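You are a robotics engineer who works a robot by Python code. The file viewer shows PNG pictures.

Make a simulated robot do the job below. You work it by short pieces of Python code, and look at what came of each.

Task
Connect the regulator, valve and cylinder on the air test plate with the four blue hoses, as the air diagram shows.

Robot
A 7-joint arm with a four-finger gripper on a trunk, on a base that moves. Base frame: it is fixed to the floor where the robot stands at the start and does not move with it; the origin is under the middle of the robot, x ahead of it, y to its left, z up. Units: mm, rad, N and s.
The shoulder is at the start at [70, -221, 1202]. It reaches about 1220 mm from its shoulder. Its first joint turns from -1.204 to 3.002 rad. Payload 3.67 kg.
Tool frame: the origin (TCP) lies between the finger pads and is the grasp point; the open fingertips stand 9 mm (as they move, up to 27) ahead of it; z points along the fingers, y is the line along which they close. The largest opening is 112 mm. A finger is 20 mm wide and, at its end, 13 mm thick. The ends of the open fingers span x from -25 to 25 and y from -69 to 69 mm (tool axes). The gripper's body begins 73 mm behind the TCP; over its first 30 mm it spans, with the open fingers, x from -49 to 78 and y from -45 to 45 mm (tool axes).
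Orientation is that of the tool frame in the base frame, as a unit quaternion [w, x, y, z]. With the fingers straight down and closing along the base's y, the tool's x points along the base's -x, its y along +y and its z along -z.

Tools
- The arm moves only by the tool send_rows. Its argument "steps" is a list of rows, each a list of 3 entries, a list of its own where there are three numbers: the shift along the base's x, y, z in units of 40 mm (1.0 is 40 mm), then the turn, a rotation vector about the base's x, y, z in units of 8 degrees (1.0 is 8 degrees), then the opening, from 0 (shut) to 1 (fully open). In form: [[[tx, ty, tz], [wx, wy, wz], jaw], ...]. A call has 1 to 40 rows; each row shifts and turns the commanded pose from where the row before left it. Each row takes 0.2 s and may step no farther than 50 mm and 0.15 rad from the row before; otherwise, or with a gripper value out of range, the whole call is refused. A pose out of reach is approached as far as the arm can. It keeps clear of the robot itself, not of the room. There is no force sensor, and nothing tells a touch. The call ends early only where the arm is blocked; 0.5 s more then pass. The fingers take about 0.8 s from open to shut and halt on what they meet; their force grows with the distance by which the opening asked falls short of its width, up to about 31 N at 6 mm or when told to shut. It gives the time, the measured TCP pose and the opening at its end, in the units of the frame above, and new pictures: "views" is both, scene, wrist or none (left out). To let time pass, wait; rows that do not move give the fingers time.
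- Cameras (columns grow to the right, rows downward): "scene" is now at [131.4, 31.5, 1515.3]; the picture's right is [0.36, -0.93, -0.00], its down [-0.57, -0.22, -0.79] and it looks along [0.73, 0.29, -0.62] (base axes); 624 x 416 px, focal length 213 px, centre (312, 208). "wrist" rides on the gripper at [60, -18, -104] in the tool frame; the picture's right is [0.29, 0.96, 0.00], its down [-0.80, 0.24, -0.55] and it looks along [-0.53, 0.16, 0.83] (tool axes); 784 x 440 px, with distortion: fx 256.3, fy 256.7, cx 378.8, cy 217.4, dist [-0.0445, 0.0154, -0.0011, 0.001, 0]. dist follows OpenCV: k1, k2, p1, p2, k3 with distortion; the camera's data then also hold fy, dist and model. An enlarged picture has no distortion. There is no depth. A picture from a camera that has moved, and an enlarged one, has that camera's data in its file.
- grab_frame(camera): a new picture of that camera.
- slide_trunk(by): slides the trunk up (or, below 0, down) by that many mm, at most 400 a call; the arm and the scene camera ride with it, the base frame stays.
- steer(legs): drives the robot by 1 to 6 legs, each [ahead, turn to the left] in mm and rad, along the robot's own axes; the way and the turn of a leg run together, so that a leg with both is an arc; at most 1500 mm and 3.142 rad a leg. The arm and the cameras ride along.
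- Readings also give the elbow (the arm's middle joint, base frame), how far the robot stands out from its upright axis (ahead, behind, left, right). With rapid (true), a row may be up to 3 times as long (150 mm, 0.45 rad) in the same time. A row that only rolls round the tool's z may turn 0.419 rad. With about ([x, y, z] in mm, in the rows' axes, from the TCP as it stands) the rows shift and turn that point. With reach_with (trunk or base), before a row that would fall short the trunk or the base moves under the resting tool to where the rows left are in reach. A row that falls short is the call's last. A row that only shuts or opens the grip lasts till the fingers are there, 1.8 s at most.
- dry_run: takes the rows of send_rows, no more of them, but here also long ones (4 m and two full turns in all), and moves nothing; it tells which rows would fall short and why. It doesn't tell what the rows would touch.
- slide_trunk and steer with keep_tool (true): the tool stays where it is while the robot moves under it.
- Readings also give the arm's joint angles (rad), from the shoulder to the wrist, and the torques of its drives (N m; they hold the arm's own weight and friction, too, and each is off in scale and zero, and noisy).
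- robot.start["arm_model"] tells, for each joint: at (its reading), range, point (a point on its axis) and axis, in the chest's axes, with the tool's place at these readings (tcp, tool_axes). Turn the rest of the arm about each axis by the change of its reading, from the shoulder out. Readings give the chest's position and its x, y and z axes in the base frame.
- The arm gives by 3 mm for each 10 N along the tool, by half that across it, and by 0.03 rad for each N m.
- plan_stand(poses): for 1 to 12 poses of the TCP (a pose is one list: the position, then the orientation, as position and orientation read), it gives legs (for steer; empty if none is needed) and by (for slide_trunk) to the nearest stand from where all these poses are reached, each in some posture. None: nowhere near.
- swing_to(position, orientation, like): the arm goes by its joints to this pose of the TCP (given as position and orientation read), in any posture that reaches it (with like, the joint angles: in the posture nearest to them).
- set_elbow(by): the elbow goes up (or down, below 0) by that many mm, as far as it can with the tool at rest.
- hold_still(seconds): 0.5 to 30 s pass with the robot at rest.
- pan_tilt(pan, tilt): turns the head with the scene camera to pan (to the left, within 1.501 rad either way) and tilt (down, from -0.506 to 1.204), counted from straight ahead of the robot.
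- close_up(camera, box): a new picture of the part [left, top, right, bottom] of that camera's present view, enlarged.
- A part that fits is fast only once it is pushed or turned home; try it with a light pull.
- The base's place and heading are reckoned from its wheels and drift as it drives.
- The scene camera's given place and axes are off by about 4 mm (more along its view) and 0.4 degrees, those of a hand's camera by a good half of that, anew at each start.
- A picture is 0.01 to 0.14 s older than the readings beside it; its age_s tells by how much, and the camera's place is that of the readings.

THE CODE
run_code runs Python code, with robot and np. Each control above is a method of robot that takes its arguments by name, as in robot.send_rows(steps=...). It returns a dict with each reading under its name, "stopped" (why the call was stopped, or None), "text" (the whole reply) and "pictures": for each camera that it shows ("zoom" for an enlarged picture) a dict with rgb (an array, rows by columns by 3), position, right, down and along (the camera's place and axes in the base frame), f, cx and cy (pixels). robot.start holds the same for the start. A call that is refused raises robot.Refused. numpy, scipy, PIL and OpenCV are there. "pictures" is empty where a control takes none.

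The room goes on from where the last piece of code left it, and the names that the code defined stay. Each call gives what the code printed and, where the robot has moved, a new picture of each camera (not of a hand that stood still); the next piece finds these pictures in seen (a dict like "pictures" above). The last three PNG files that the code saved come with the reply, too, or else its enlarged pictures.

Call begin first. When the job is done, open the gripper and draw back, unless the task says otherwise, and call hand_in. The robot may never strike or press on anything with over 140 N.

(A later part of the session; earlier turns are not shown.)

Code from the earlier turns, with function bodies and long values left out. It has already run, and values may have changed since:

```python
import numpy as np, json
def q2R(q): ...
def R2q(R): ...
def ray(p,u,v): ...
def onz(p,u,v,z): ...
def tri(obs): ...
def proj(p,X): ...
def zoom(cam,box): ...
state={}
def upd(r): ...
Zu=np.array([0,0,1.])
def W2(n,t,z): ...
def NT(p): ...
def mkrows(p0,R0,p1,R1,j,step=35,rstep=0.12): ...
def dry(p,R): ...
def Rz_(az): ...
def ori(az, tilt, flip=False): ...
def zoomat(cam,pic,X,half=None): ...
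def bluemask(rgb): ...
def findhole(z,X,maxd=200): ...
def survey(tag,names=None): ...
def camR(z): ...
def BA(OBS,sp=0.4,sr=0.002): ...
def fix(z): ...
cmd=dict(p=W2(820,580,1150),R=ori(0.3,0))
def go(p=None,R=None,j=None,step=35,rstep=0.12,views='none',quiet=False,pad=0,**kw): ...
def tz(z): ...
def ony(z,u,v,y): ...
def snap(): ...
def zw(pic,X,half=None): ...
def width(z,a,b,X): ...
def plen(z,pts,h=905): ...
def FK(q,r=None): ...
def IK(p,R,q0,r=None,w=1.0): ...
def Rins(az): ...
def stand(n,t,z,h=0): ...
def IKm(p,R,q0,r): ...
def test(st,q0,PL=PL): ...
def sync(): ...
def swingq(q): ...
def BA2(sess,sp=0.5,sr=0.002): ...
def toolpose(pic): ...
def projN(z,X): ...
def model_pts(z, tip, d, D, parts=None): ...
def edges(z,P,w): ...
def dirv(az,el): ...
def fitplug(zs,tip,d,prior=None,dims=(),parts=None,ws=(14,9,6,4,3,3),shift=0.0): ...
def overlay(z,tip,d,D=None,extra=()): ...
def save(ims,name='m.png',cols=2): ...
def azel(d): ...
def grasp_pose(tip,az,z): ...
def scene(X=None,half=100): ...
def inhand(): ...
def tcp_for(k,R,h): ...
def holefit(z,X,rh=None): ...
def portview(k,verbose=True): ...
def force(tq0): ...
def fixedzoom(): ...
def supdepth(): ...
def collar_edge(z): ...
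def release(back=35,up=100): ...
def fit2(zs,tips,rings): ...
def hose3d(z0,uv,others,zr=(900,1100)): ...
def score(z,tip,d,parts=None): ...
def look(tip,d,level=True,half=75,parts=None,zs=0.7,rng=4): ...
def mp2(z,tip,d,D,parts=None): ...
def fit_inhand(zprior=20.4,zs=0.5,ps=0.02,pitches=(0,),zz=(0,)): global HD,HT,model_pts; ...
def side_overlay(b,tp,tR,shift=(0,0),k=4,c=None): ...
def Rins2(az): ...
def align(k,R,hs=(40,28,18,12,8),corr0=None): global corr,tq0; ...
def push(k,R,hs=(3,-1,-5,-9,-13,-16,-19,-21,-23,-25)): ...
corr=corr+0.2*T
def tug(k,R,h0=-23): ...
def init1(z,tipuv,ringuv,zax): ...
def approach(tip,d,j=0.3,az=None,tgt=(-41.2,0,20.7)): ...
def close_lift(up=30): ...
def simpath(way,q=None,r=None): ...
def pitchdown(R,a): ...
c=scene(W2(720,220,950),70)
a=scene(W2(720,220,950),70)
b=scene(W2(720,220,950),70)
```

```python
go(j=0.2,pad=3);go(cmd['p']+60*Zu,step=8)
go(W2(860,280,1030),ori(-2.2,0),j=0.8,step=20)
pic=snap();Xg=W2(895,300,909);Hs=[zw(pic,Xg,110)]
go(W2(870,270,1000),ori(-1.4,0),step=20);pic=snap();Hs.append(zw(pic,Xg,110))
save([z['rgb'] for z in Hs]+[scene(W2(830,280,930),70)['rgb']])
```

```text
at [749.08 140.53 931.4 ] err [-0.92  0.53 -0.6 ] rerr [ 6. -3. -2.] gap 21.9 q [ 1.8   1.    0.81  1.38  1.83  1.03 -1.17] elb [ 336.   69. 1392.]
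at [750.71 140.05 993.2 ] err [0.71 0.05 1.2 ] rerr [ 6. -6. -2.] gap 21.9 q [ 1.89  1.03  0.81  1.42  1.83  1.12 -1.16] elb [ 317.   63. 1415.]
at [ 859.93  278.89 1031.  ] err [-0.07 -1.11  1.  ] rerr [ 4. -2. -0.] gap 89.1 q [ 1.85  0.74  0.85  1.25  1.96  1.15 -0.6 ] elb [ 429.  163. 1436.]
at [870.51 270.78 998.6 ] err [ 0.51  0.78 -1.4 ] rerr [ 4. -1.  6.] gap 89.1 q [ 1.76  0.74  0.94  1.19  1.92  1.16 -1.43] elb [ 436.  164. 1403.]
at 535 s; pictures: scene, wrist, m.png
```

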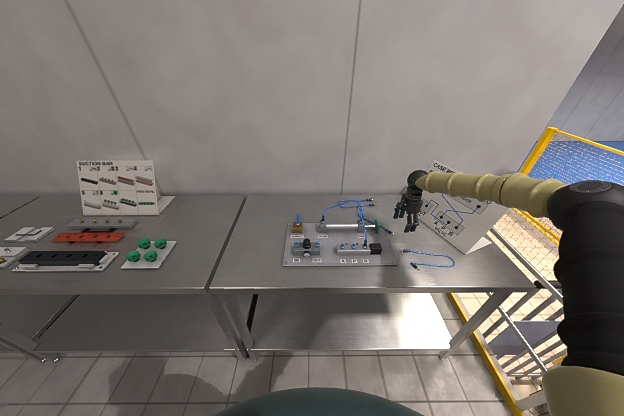

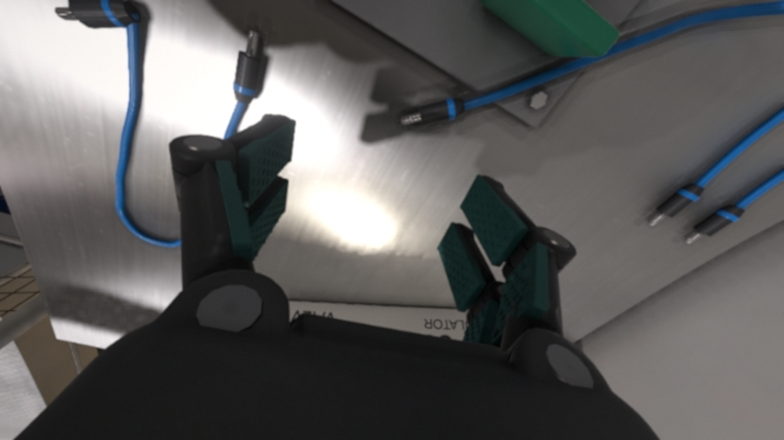

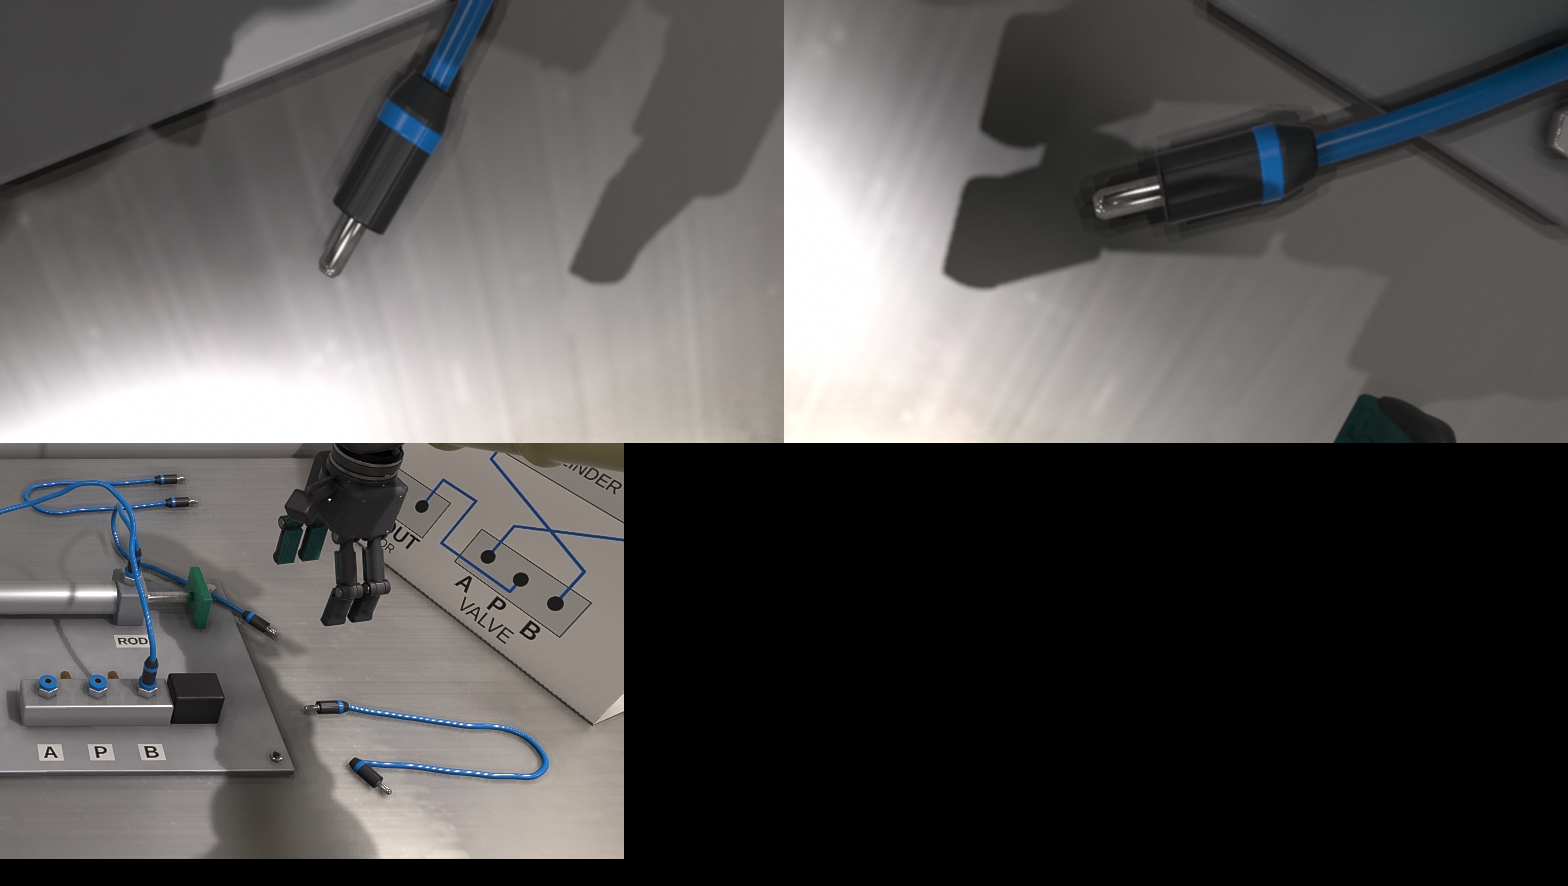

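```python
tip,d=fit2(Hs,[(329,270),(316,205)],[(411,127),(487,163)])
e1,e2=onz(Hs[0],10,185,910.2),onz(Hs[0],420,20,910.2);print(NT(e1),NT(e2),NT(onz(Hs[1],435,12,910.2)),NT(onz(Hs[1],700,180,910.2)))
R=ori(azel(d)[0],0)
for back in(41,10,3,0):
    p=tip+R[:,0]*back;print(back,NT(p+R@[25,-24,0]),NT(p+R@[25,24,0]))
```

```text
[0.56, 0.56] [0.66, 0.66]
tip [878.77 295.75 908.04] [-2.43 -0.06] ring z 910.0321769768373
[817.03 336.18 910.2 ] [910.99 335.37 910.2 ] [881.96 336.39 910.2 ] [946.13 335.86 910.2 ]
41 [913.28 356.91 908.04] [944.51 320.46 908.04]
10 [889.74 336.74 908.04] [920.97 300.29 908.04]
3 [884.42 332.19 908.04] [915.65 295.74 908.04]
0 [882.14 330.24 908.04] [913.37 293.79 908.04]
at 535 s; pictures: m.png
```

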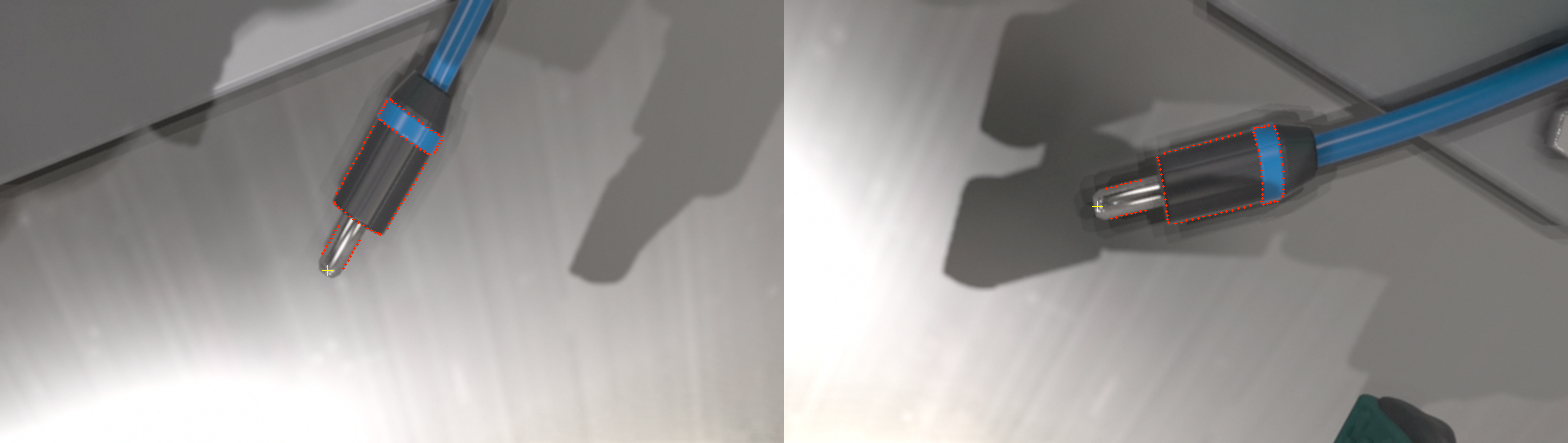

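```python
tip[2]=909.0;d=dirv(azel(d)[0],0)
R=ori(azel(d)[0],0);p=tip+R[:,0]*2;p[2]=975;go(p,R,j=0.2,step=15)
p[2]=945;go(p,step=8);z,t2,d2,tp,tR=look(tip,d,rng=3);ims=[overlay(z,t2,d2)]
e=R@(tR.T@(t2-tp)-[-2,0,21.3]);print(NT(e));go(cmd['p']+e,step=5)
go(j=0.08,pad=3);go(cmd['p']+W2(-8,-48,1),ori(-2.25,0),step=4,rstep=0.02)
ims.append(scene(W2(880,300,930),52)['rgb'])
go(j=0.28,pad=3);go(cmd['p']+40*Zu,step=8);go(cmd['p']+W2(5,5,20),j=0.5);pic=snap()
Xg=W2(885,268,909);Ha=zw(pic,Xg,110);ims.append(Ha['rgb']);ims.append(scene(W2(880,300,930),52)['rgb']);save(ims)
```

```text
at [879.69 296.38 974.1 ] err [-0.6  -0.67 -0.9 ] rerr [ 3. -5. -4.] gap 22.3 q [ 1.76  0.67  0.85  1.16  1.99  1.09 -0.38] elb [ 459.  190. 1403.]
at [880.37 296.52 945.6 ] err [ 0.08 -0.53  0.6 ] rerr [ 3. -5.  0.] gap 22.3 q [ 1.72  0.66  0.85  1.14  1.98  1.06 -0.39] elb [ 461.  194. 1385.]
tool-cmd [-0.11 -1.64  2.  ] tip [877.51 295.4  908.51] [-2.43 -0.01] | in tool [-2.16 -1.69 38.49] [-1.  0.  0.]
[ -1.22   1.18 -17.19]
at [876.85 298.24 929.3 ] err [-2.22  0.02  1.49] rerr [ 3. -5.  0.] gap 22.3 q [ 1.7   0.65  0.85  1.13  1.98  1.04 -0.39] elb [ 466.  195. 1373.]
at [878.46 297.86 927.7 ] err [-0.61 -0.36 -0.11] rerr [ 4. -5.  0.] gap 13.9 q [ 1.7   0.65  0.85  1.13  1.98  1.04 -0.39] elb [ 466.  195. 1373.]
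at [870.97 250.85 929.4 ] err [-0.1   0.63  0.59] rerr [ 8. -2. -5.] gap 13.9 q [ 1.68  0.71  0.87  1.11  1.97  1.06 -0.64] elb [ 446.  174. 1372.]
at [870.33 250.52 928.8 ] err [-0.75  0.29 -0.01] rerr [2. 1. 3.] gap 31.0 q [ 1.68  0.71  0.87  1.11  1.97  1.06 -0.64] elb [ 448.  174. 1372.]
at [871.46 250.96 968.2 ] err [ 0.39  0.73 -0.61] rerr [2. 1. 3.] gap 31.0 q [ 1.74  0.73  0.87  1.14  1.97  1.11 -0.62] elb [ 440.  170. 1393.]
at [872.54 256.08 986.  ] err [-3.53  0.86 -2.81] rerr [4. 0. 3.] gap 55.5 q [ 1.76  0.72  0.87  1.15  1.97  1.13 -0.62] elb [ 441.  170. 1400.]
at 548 s; pictures: scene, wrist, m.png
```

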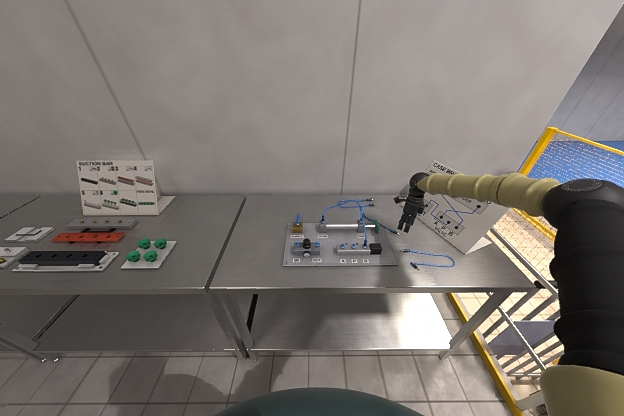

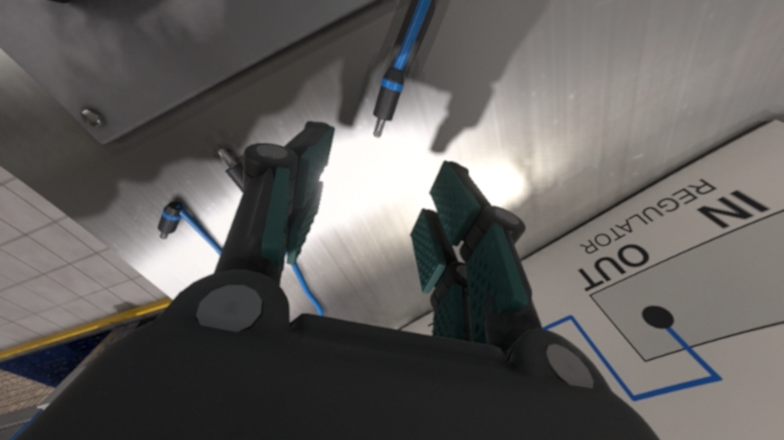

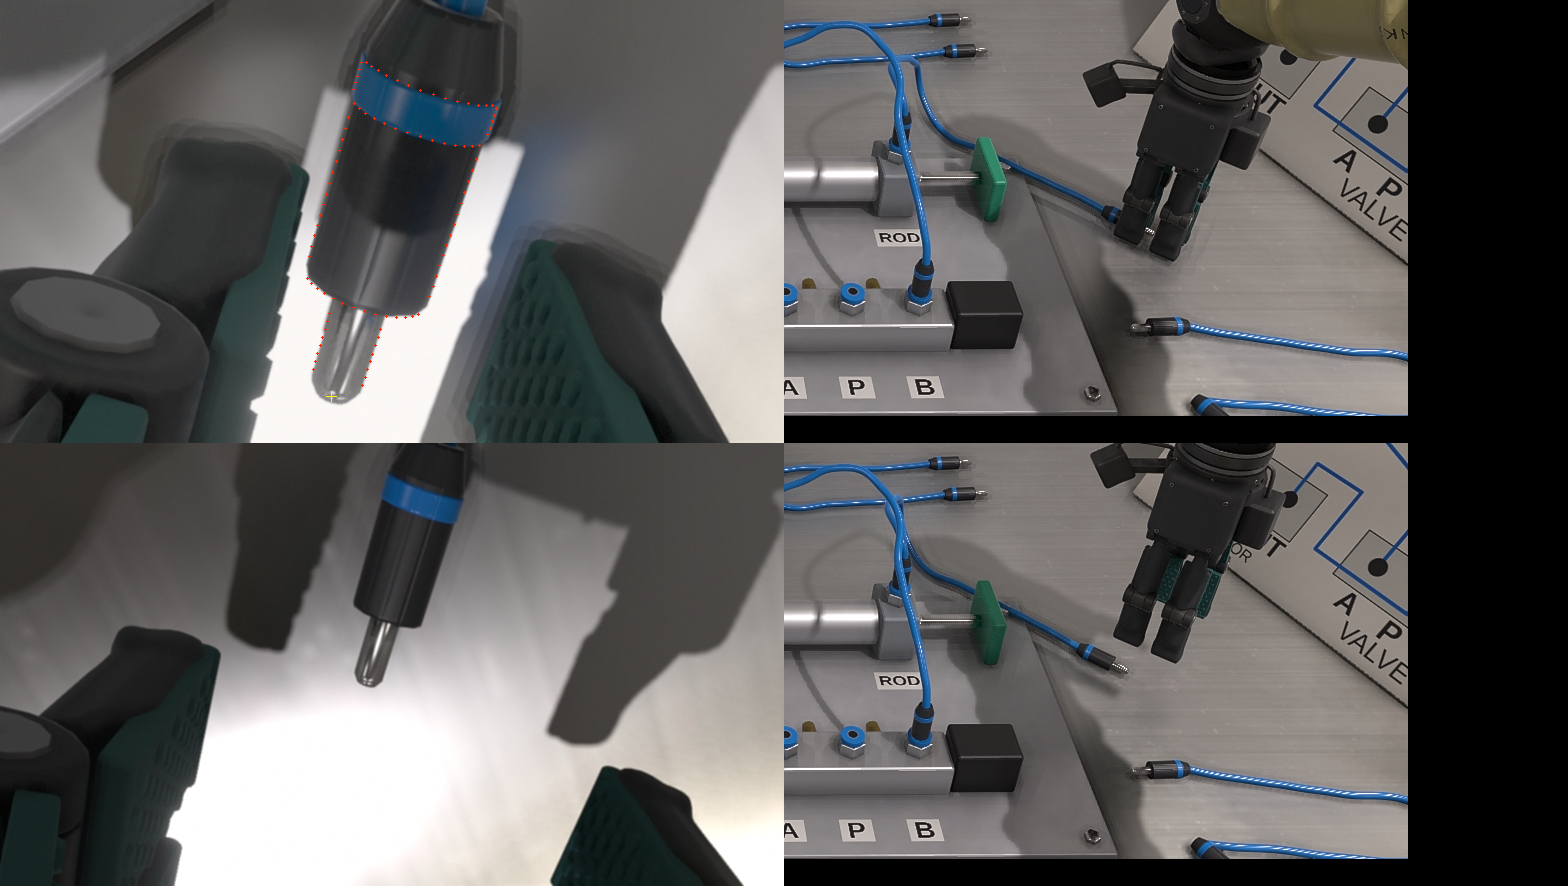

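```python
tip,d=init1(Ha,(369,238),(422,57),909.0)
R=ori(azel(d)[0],0);p=tip+R[:,0]*41.2
for y in(-23,-25,-28):print(NT(p+R@[25,y,0]))
```

```text
[879.16 267.13 908.63] (np.float64(-2.259575515579029), np.float64(-1.5406800043380532e-06))
[903.48 332.85 908.63]
[901.94 334.13 908.63]
[899.62 336.03 908.63]
at 548 s; pictures: none, as the robot has not moved
```

```python
tip[2]=909.0
ims=approach(tip,d,j=0.185,tgt=(-41.4,-1.2,20.7));save(ims[-2:]+[scene(W2(880,300,930),52)['rgb']])
```

```text
tool-cmd [-0.91 -1.72  1.5 ] tip [878.62 265.62 907.7 ] [-2.26 -0.01] | in tool [-43.06  -0.08  54.1 ] [-1. -0. -0.]
tool-cmd [ 0.29 -2.36  1.38] tip [879.1  266.1  907.63] [-2.26 -0.01] | in tool [-40.77  -2.33  33.72] [-1. -0. -0.]
tool-cmd [-0.24 -0.24  1.58] tip [879.03 267.5  908.33] [-2.26 -0.01] | in tool [-41.29  -0.93  25.17] [-1. -0. -0.]
tool-cmd [-0.39  0.18  1.48] tip [878.53 267.79 908.02] [-2.26 -0.01] | in tool [-41.76  -0.93  20.69] [-1. -0.  0.]
off [-0.4   0.87 -2.14] last e [-0.02 -0.46  0.01]
at 555 s; pictures: scene, wrist, m.png
```

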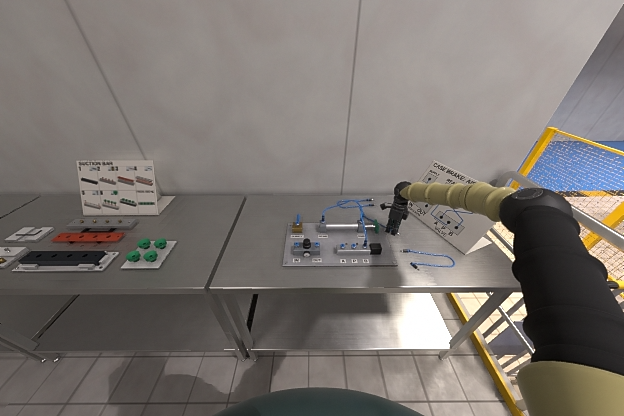

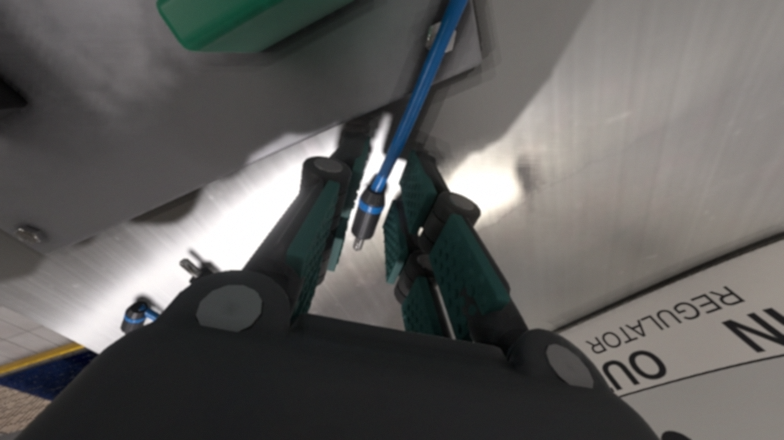

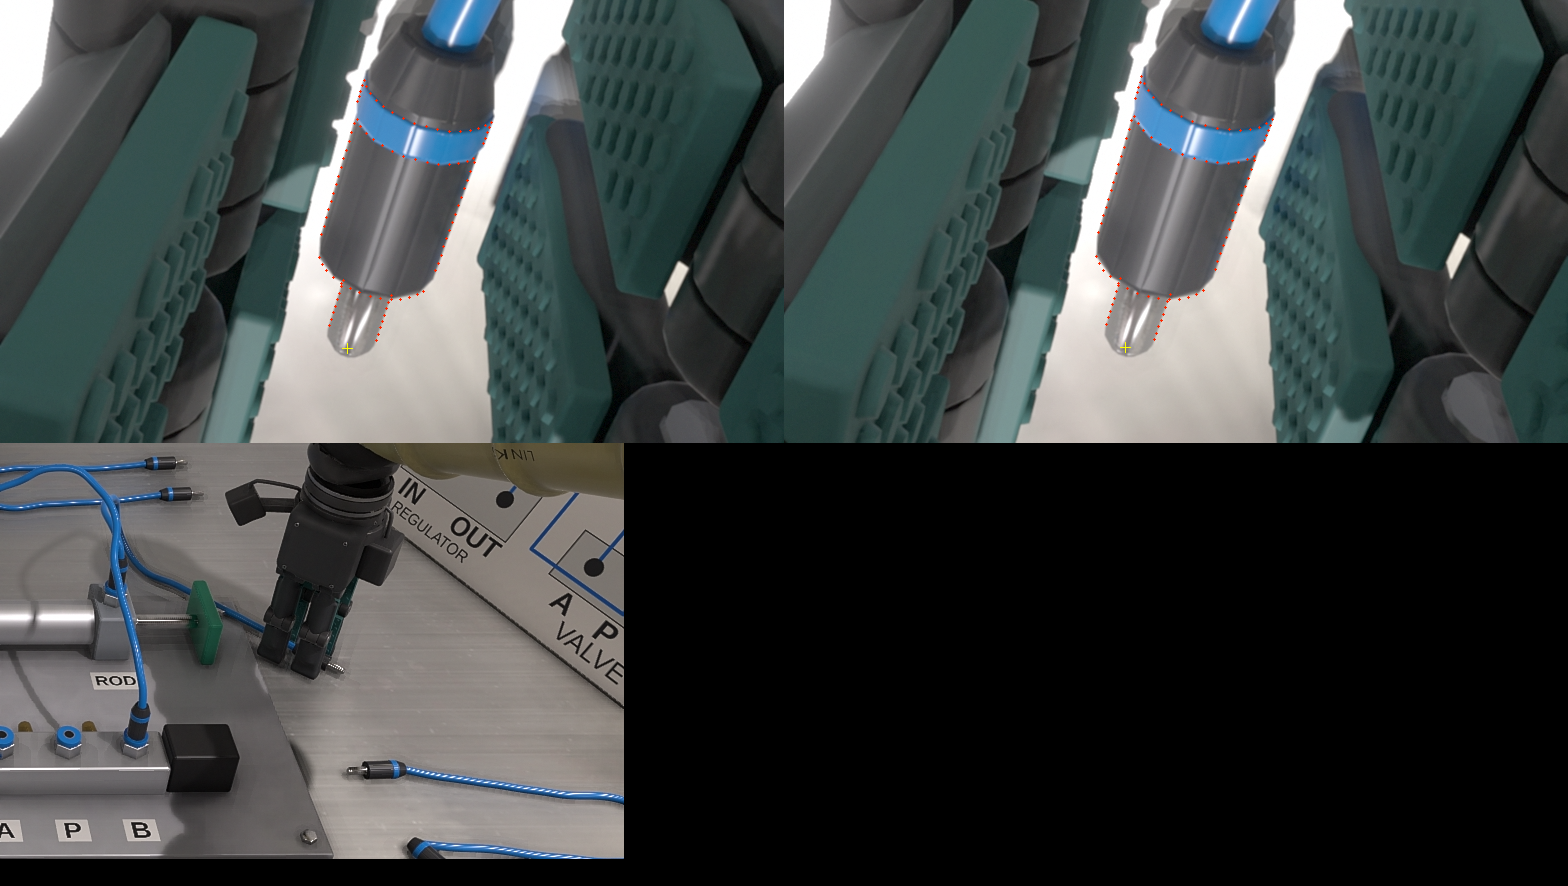

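```python
ims=close_lift()
go(W2(900,320,1130),ori(-2.3,0),step=10);ims.append(scene(W2(900,420,1030),80)['rgb'])
go(W2(840,450,1230),ori(-2.9,-0.1),step=10,rstep=0.06);ims.append(scene(W2(880,450,1080),90)['rgb'])
save(ims)
```

```text
gap 13.9 HT [-41.57  -0.33  20.9 ] HD [-1.0, -0.004, -0.019] ring [-7.58 -0.19 21.55]
gap 13.9 HT [-41.44  -0.33  20.71] HD [-1.0, -0.005, -0.018] ring [-7.45 -0.15 21.34]
at [ 897.04  320.01 1132.1 ] err [-2.96  0.01  2.1 ] rerr [ 1. -2. -2.] gap 13.9 q [ 1.91  0.66  0.91  1.16  2.01  1.28 -0.5 ] elb [ 449.  195. 1472.]
at [ 839.78  448.03 1232.9 ] err [-0.22 -1.97  2.9 ] rerr [ 3. -1. -2.] gap 13.9 q [2.13 0.64 0.86 1.48 2.02 1.2  0.38] elb [ 416.  202. 1566.]
at 567 s; pictures: scene, wrist, m.png
```

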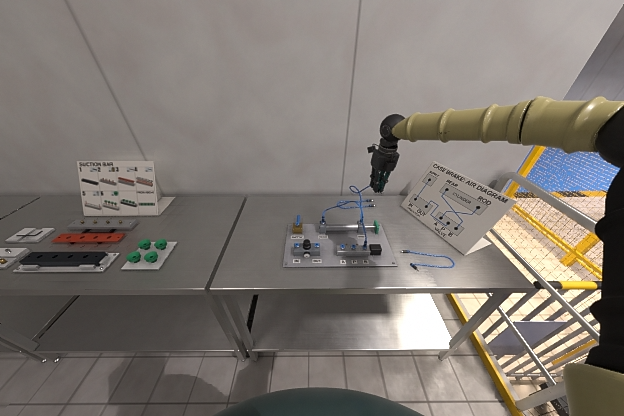

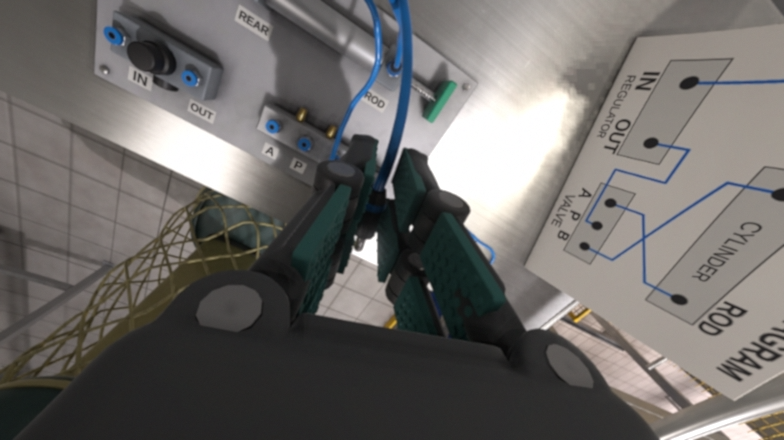

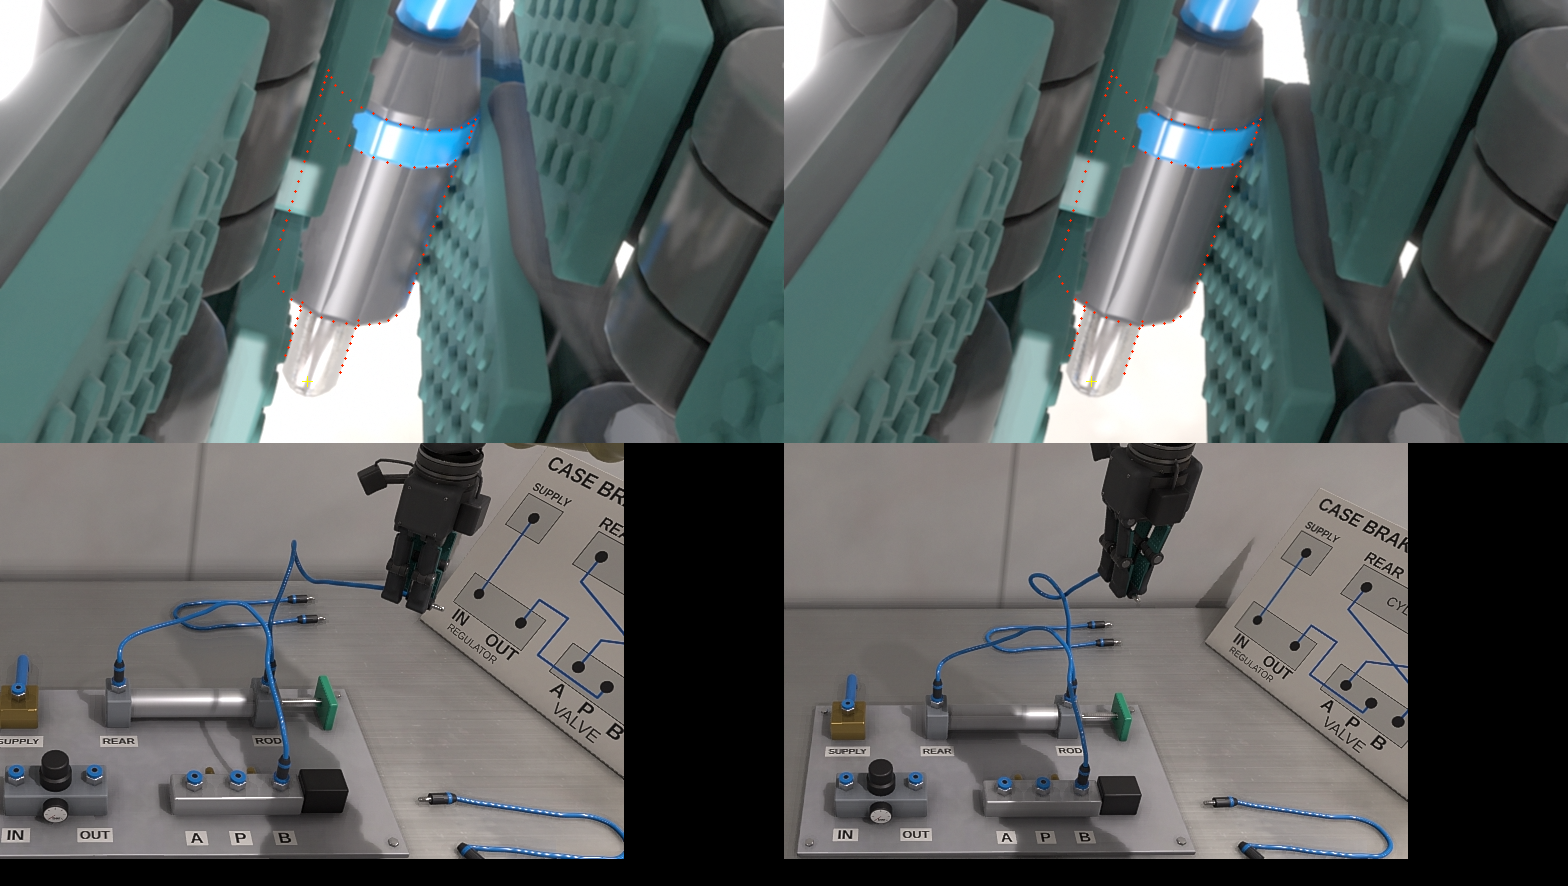

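```python
HT=np.array([-41.4,-0.2,20.6]);HD=np.array([-1.,0,-0.012]);HD/=np.linalg.norm(HD)
r=upd(robot.slide_trunk(by=-130,keep_tool=True));sync()
go(W2(790,560,1180),ori(np.pi,-0.8),step=10,rstep=0.06);ims=[scene(W2(850,520,1050),85)['rgb']]
R=Rins2(0.1);go(tcp_for('A',R,70),R,step=10,rstep=0.06);ims.append(scene(W2(850,520,1020),85)['rgb'])
HT0,HD0=HT.copy(),HD.copy();ims.append(fit_inhand(zs=1,ps=0.2,pitches=np.arange(-0.1,0.5,0.05)));save(ims)
```

```text
at [ 790.21  560.7  1178.5 ] err [ 0.21  0.7  -1.5 ] rerr [-1.  0.  0.] gap 13.9 q [2.4  0.6  0.74 1.99 1.19 0.83 1.52] elb [ 355.  220. 1531.]
at [ 744.74  571.57 1063.  ] err [-1.25  0.9  -3.58] rerr [ 1. -5.  0.] gap 13.9 q [ 1.94  0.7   0.74  2.21 -0.28  1.37  2.22] elb [ 429.  175. 1344.]
gap 13.9 HT [-40.97  -0.25  20.4 ] HD [-1.0, 0.002, -0.012] ring [-6.97 -0.31 20.8 ]
at 577 s; pictures: scene, wrist, m.png
```

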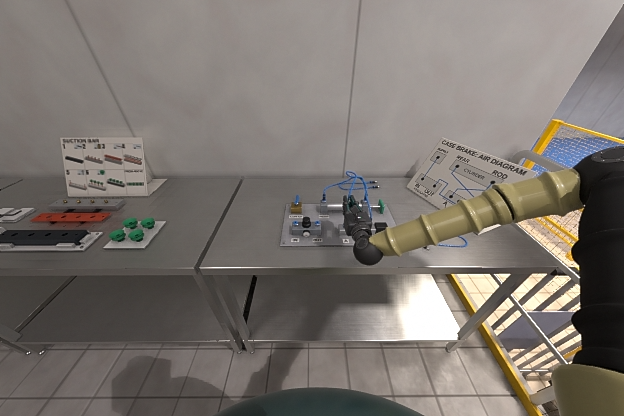

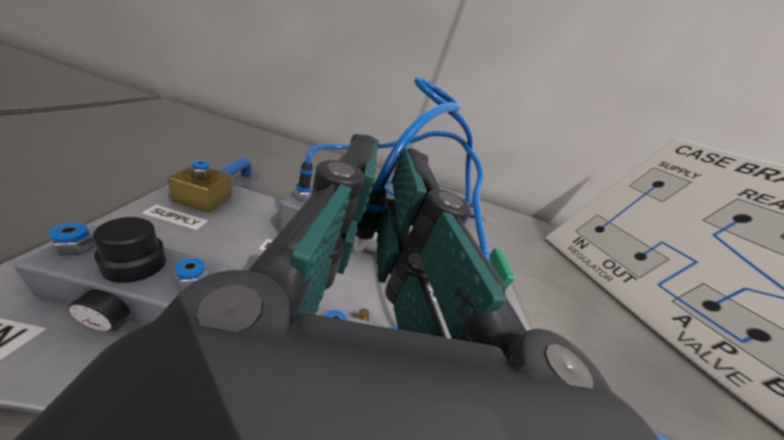

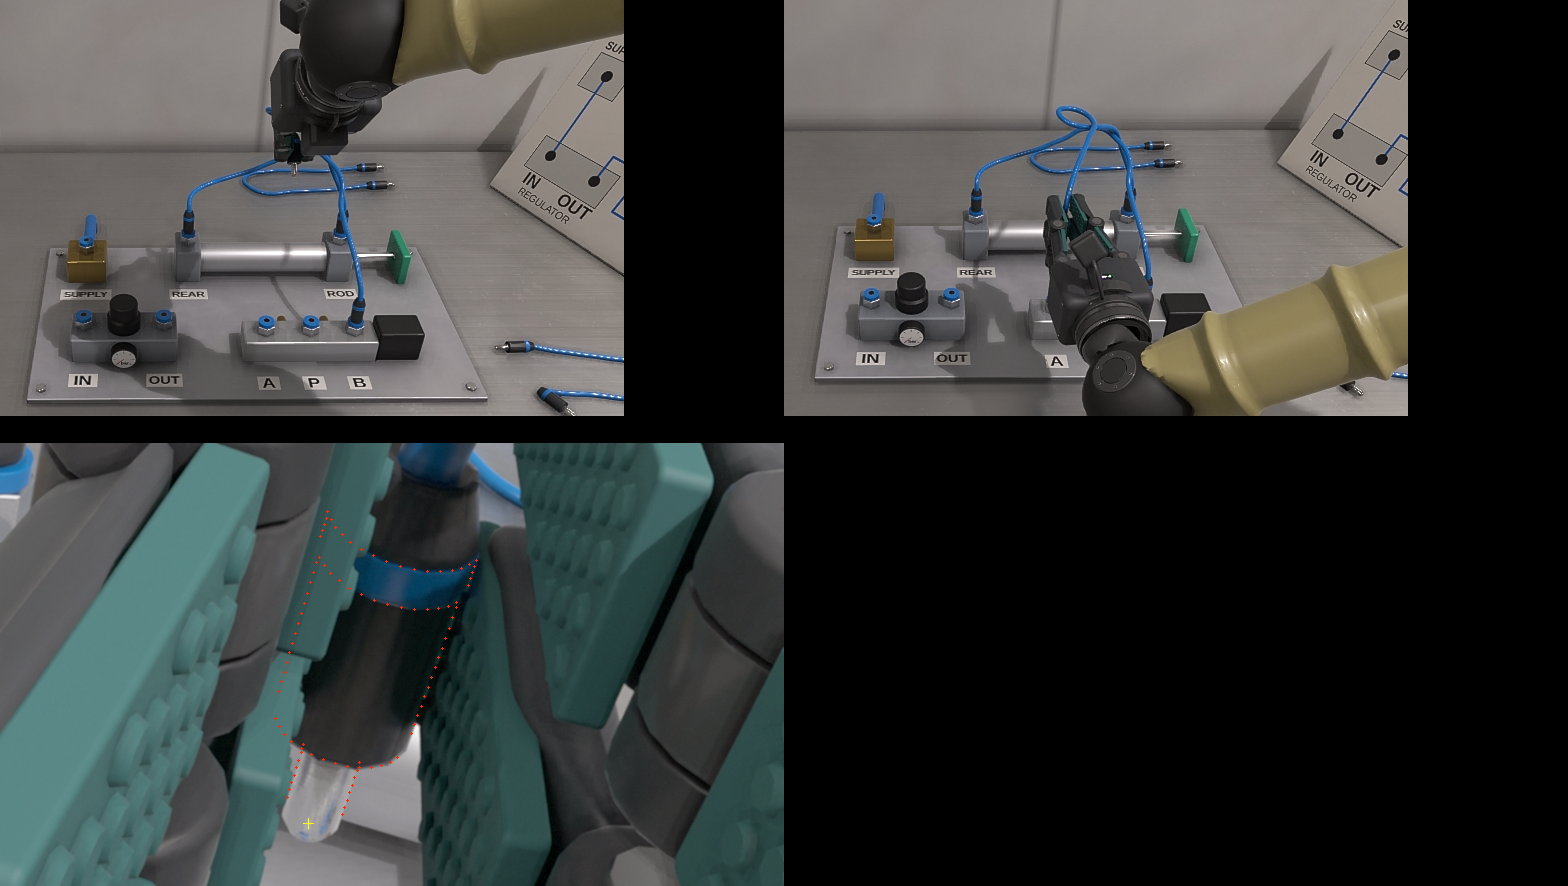

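```python
HT=np.array([-41.2,-0.15,20.5]);HD=HD0
vs=align('A',R,corr0=W2(1,-1,2));print(state['q'])
save([v['im'] for v in vs[-2:]])
```

```text
A h=41.1 tip-port(reading) [ 3.29 -0.47 41.09] tool-cmd [ 2.12  0.51 -0.99] | by picture [ 2.69 -1.37 40.6 ] n=55 tq [39.99 -4.99 15.81  0.17 -1.25  0.96 -0.03]
A h=28.8 tip-port(reading) [ 0.32  2.16 28.82] tool-cmd [ 1.8   1.77 -0.68] | by picture [-0.1   1.23 28.47] n=72 tq [41.22 -5.07 14.54 -0.05 -1.29  1.06  0.09]
A h=17.9 tip-port(reading) [ 1.47  1.31 17.94] tool-cmd [ 2.95  1.64 -1.25] | by picture [ 1.44  1.08 17.92] n=72 tq [40.02 -4.   14.85  0.43 -1.27  1.03 -0.02]
A h=12.9 tip-port(reading) [ 0.97  0.41 12.94] tool-cmd [ 3.17  1.22 -0.27] | by picture [ 0.41  1.03 12.3 ] n=63 tq [40.78 -3.36 14.35  0.24 -1.25  1.07  0.05]
A h=8.8 tip-port(reading) [-0.08  0.59  8.79] tool-cmd [ 2.28  1.88 -0.31] | by picture [-0.58  0.53  8.22] n=56 tq [40.86 -4.25 14.31  1.53 -1.34  0.99  0.08]
corr [-2.27 -1.51  0.94]
[ 1.84  0.67  0.72  2.16 -0.36  1.42  2.26]
at 584 s; pictures: scene, wrist, m.png
```

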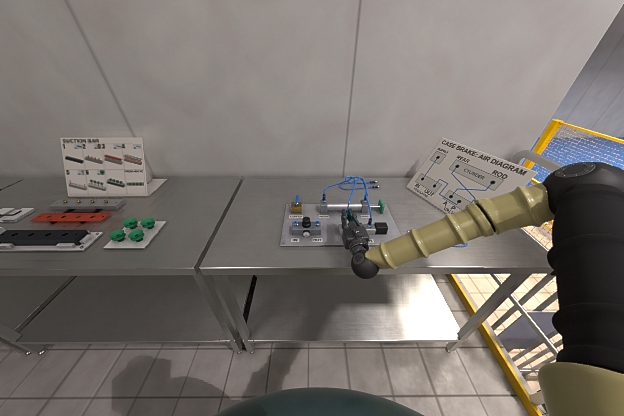

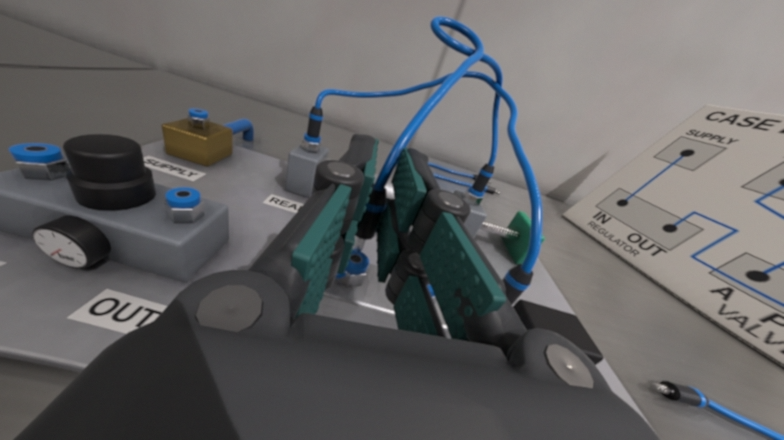

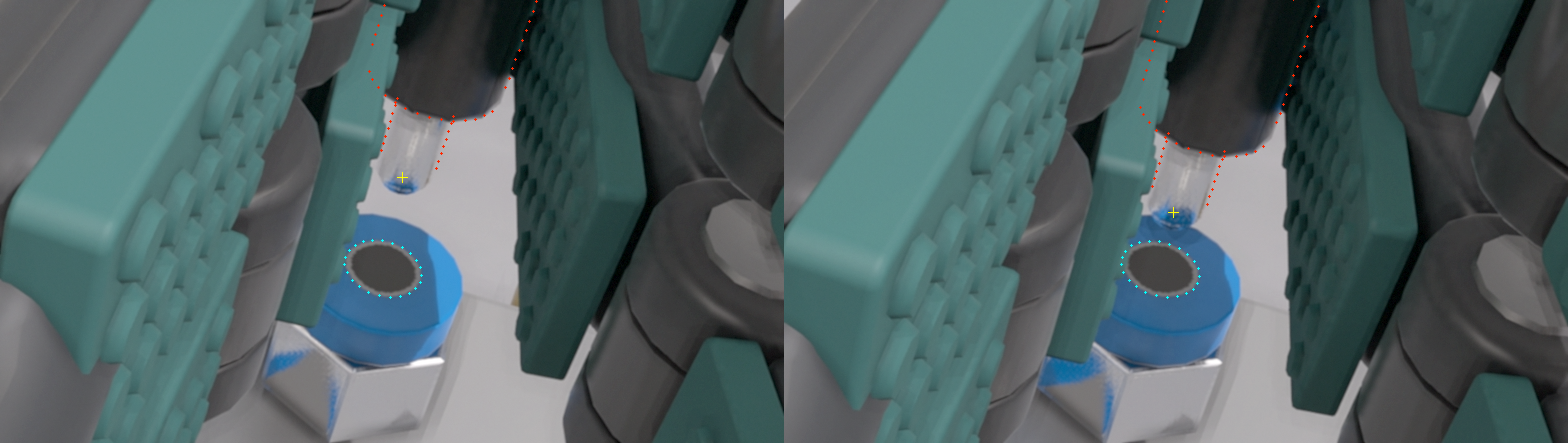

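```python
corr=corr+W2(0,-0.3,0)
vs=push('A',R);save([v['im'] for v in (vs[1],vs[-1])])
```

```text
3 tip-port [-0.52 -0.94  1.74] F [ 1.52  0.21 -0.52]
-1 tip-port [ 0.54 -1.17 -1.27] F [ 1.39 -1.86 -1.1 ]
-5 tip-port [-0.46 -0.47 -4.31] F [-0.71 -3.99 -5.23]
-9 tip-port [-1.1  -0.63 -7.52] F [-2.25 -4.49 -6.51]
-13 tip-port [ -0.46   0.8  -10.34] F [ -2.41  -2.24 -11.28]
-16 tip-port [ -0.23  -0.55 -13.54] F [-0.66 -1.81 -9.1 ]
-19 tip-port [  0.27   0.13 -14.29] F [  1.18  -3.53 -13.7 ]
-21 tip-port [ -0.27  -0.06 -12.97] F [ -1.01  -3.49 -17.38]
-23 tip-port [  0.38   0.68 -13.55] F [ -2.24  -1.46 -22.24]
at 595 s; pictures: scene, wrist, m.png
```

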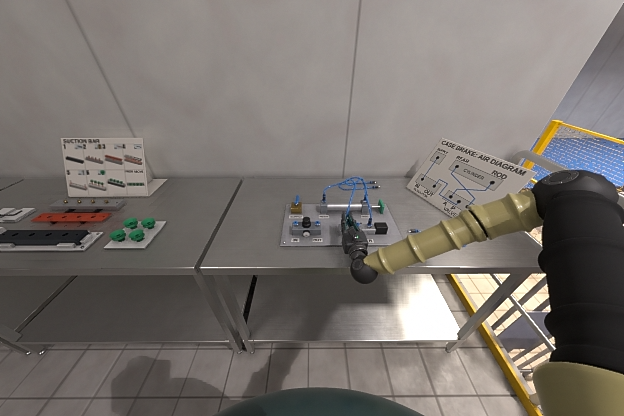

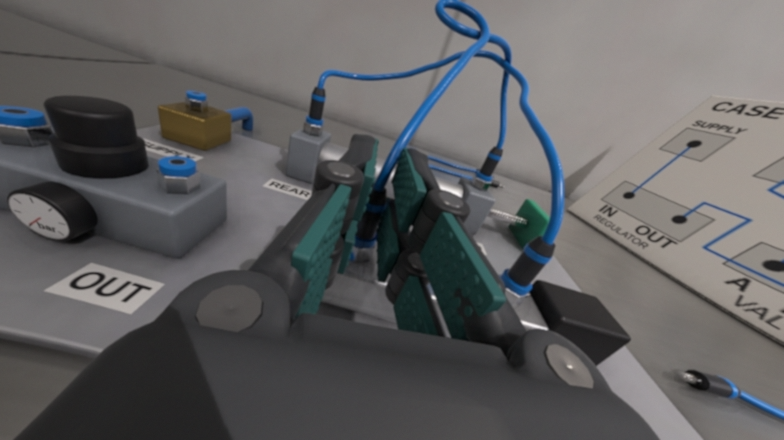

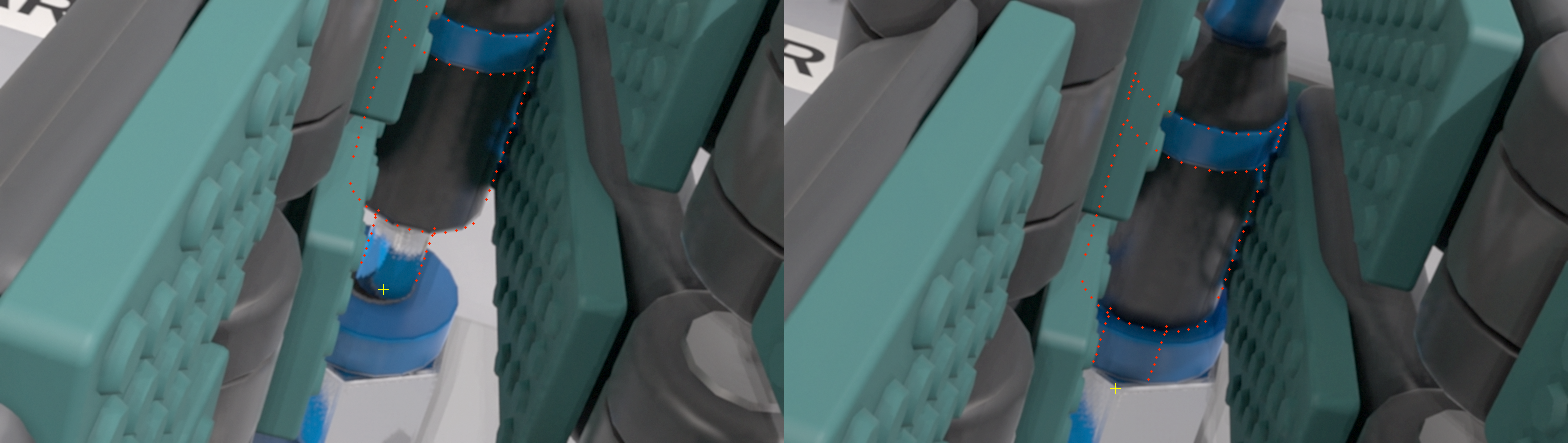

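```python
corr=corr+W2(0,0.8,0)
ims=tug('A',R,-23)
z=release(back=45,up=110);ims.append(z['rgb'])
go(W2(720,330,1130),ori(2.4,-0.2),j=0.6,step=20,rstep=0.08)
ims.append(scene(W2(850,560,1000),70)['rgb']);save(ims)
```

```text
pull -14.5 [-1.94 -5.57 -4.36] 982.2
pull -12.5 [-2.56 -3.6   0.16] 982.3
pull -11.5 [-1.12 -2.74 -0.32] 982.3
pull -10.5 [-1.94 -2.88  4.97] 982.4
seat -23 [ -1.56  -0.56 -26.08] 981.7
seat -15 [-2.31 -4.18 -7.26] 982.1
at [ 698.44  566.34 1092.4 ] err [-0.62  1.1  -3.38] rerr [-4.  0.  2.] gap 24.2 q [ 2.01  0.75  0.73  2.33 -0.25  1.42  2.17] elb [ 407.  154. 1367.]
at [ 719.94  330.27 1127.8 ] err [-0.06  0.27 -2.2 ] rerr [-1.  0.  1.] gap 66.9 q [2.33 0.92 0.79 1.81 1.77 1.32 1.46] elb [ 297.   96. 1437.]
at 613 s; pictures: scene, wrist, m.png
```

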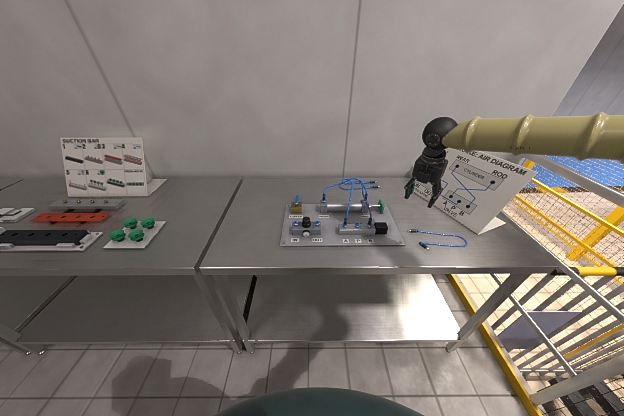

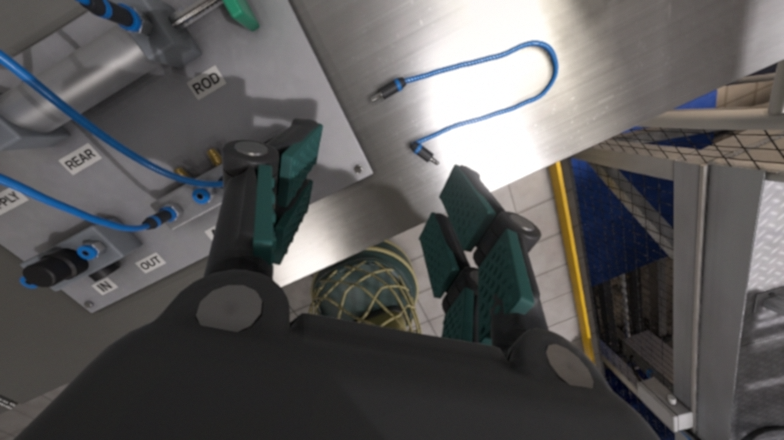

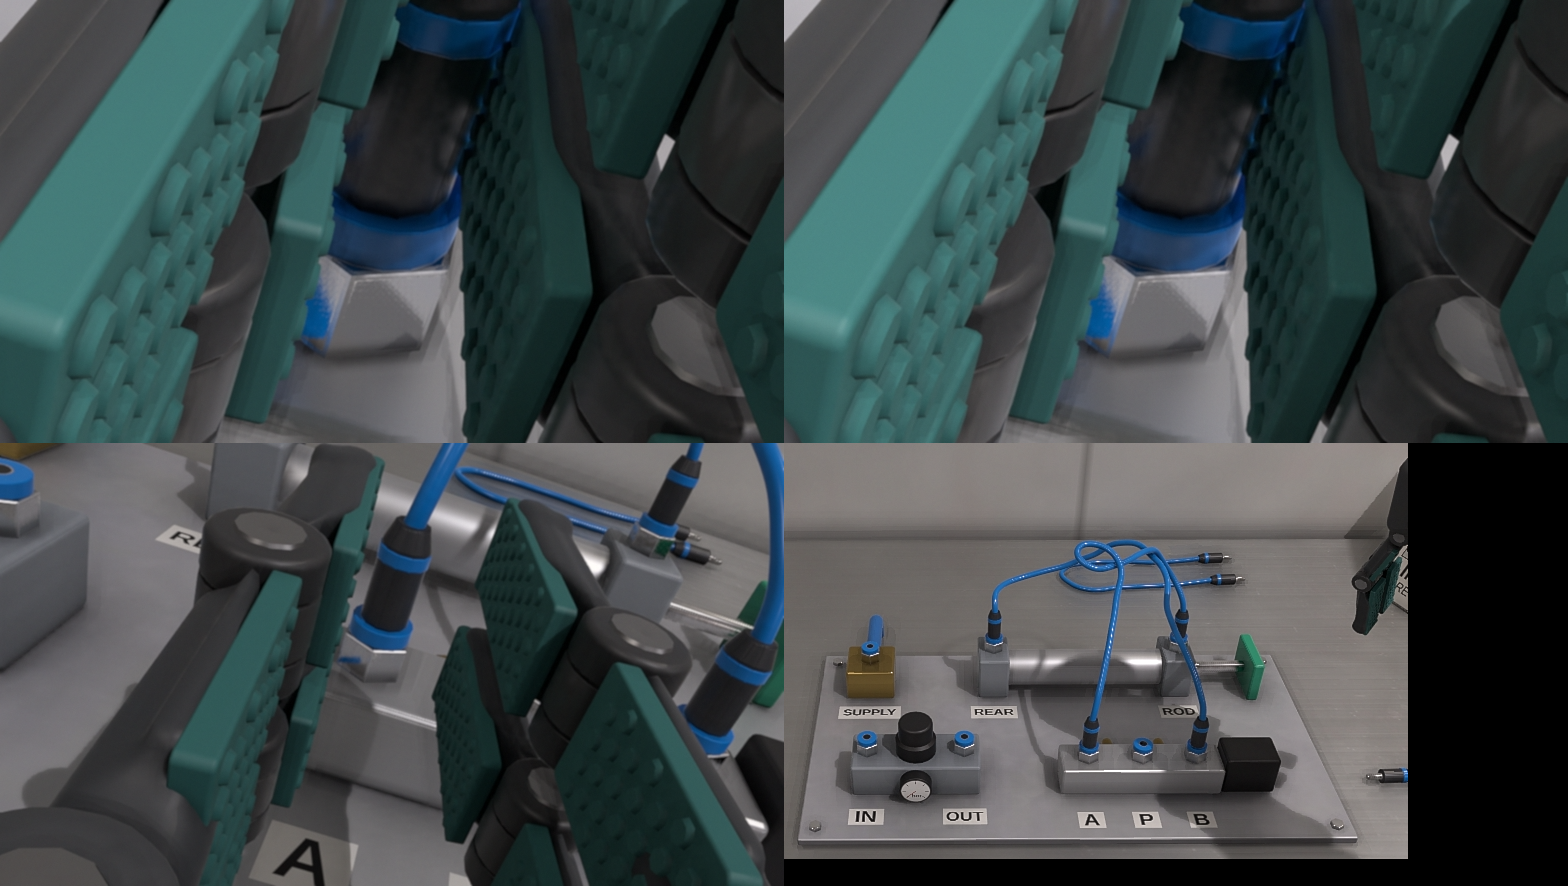

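```python
pic=snap();f=fix(pic);t_=onz(f,372,99,909);g_=onz(f,398,85,909);print(NT(t_),NT(g_),azel((t_-g_)/np.linalg.norm(t_-g_)))
az=azel((t_-g_)/np.linalg.norm(t_-g_))[0]
go(W2(NT(g_)[0],NT(g_)[1]+15,1000),ori(az,0),j=0.6,step=20)
pic=snap();Ha=zw(pic,(t_+g_)/2,100);save([Ha['rgb']])
```

```text
[770.23 301.78 909.  ] [770.37 267.96 909.  ] (np.float64(1.5750864046481696), np.float64(0.0))
at [770.94 285.41 998.1 ] err [ 0.57  2.46 -1.9 ] rerr [ 4. -1. -2.] gap 66.9 q [2.12 0.87 0.74 1.56 1.94 1.2  2.04] elb [ 351.  108. 1378.]
at 617 s; pictures: scene, wrist, m.png
```

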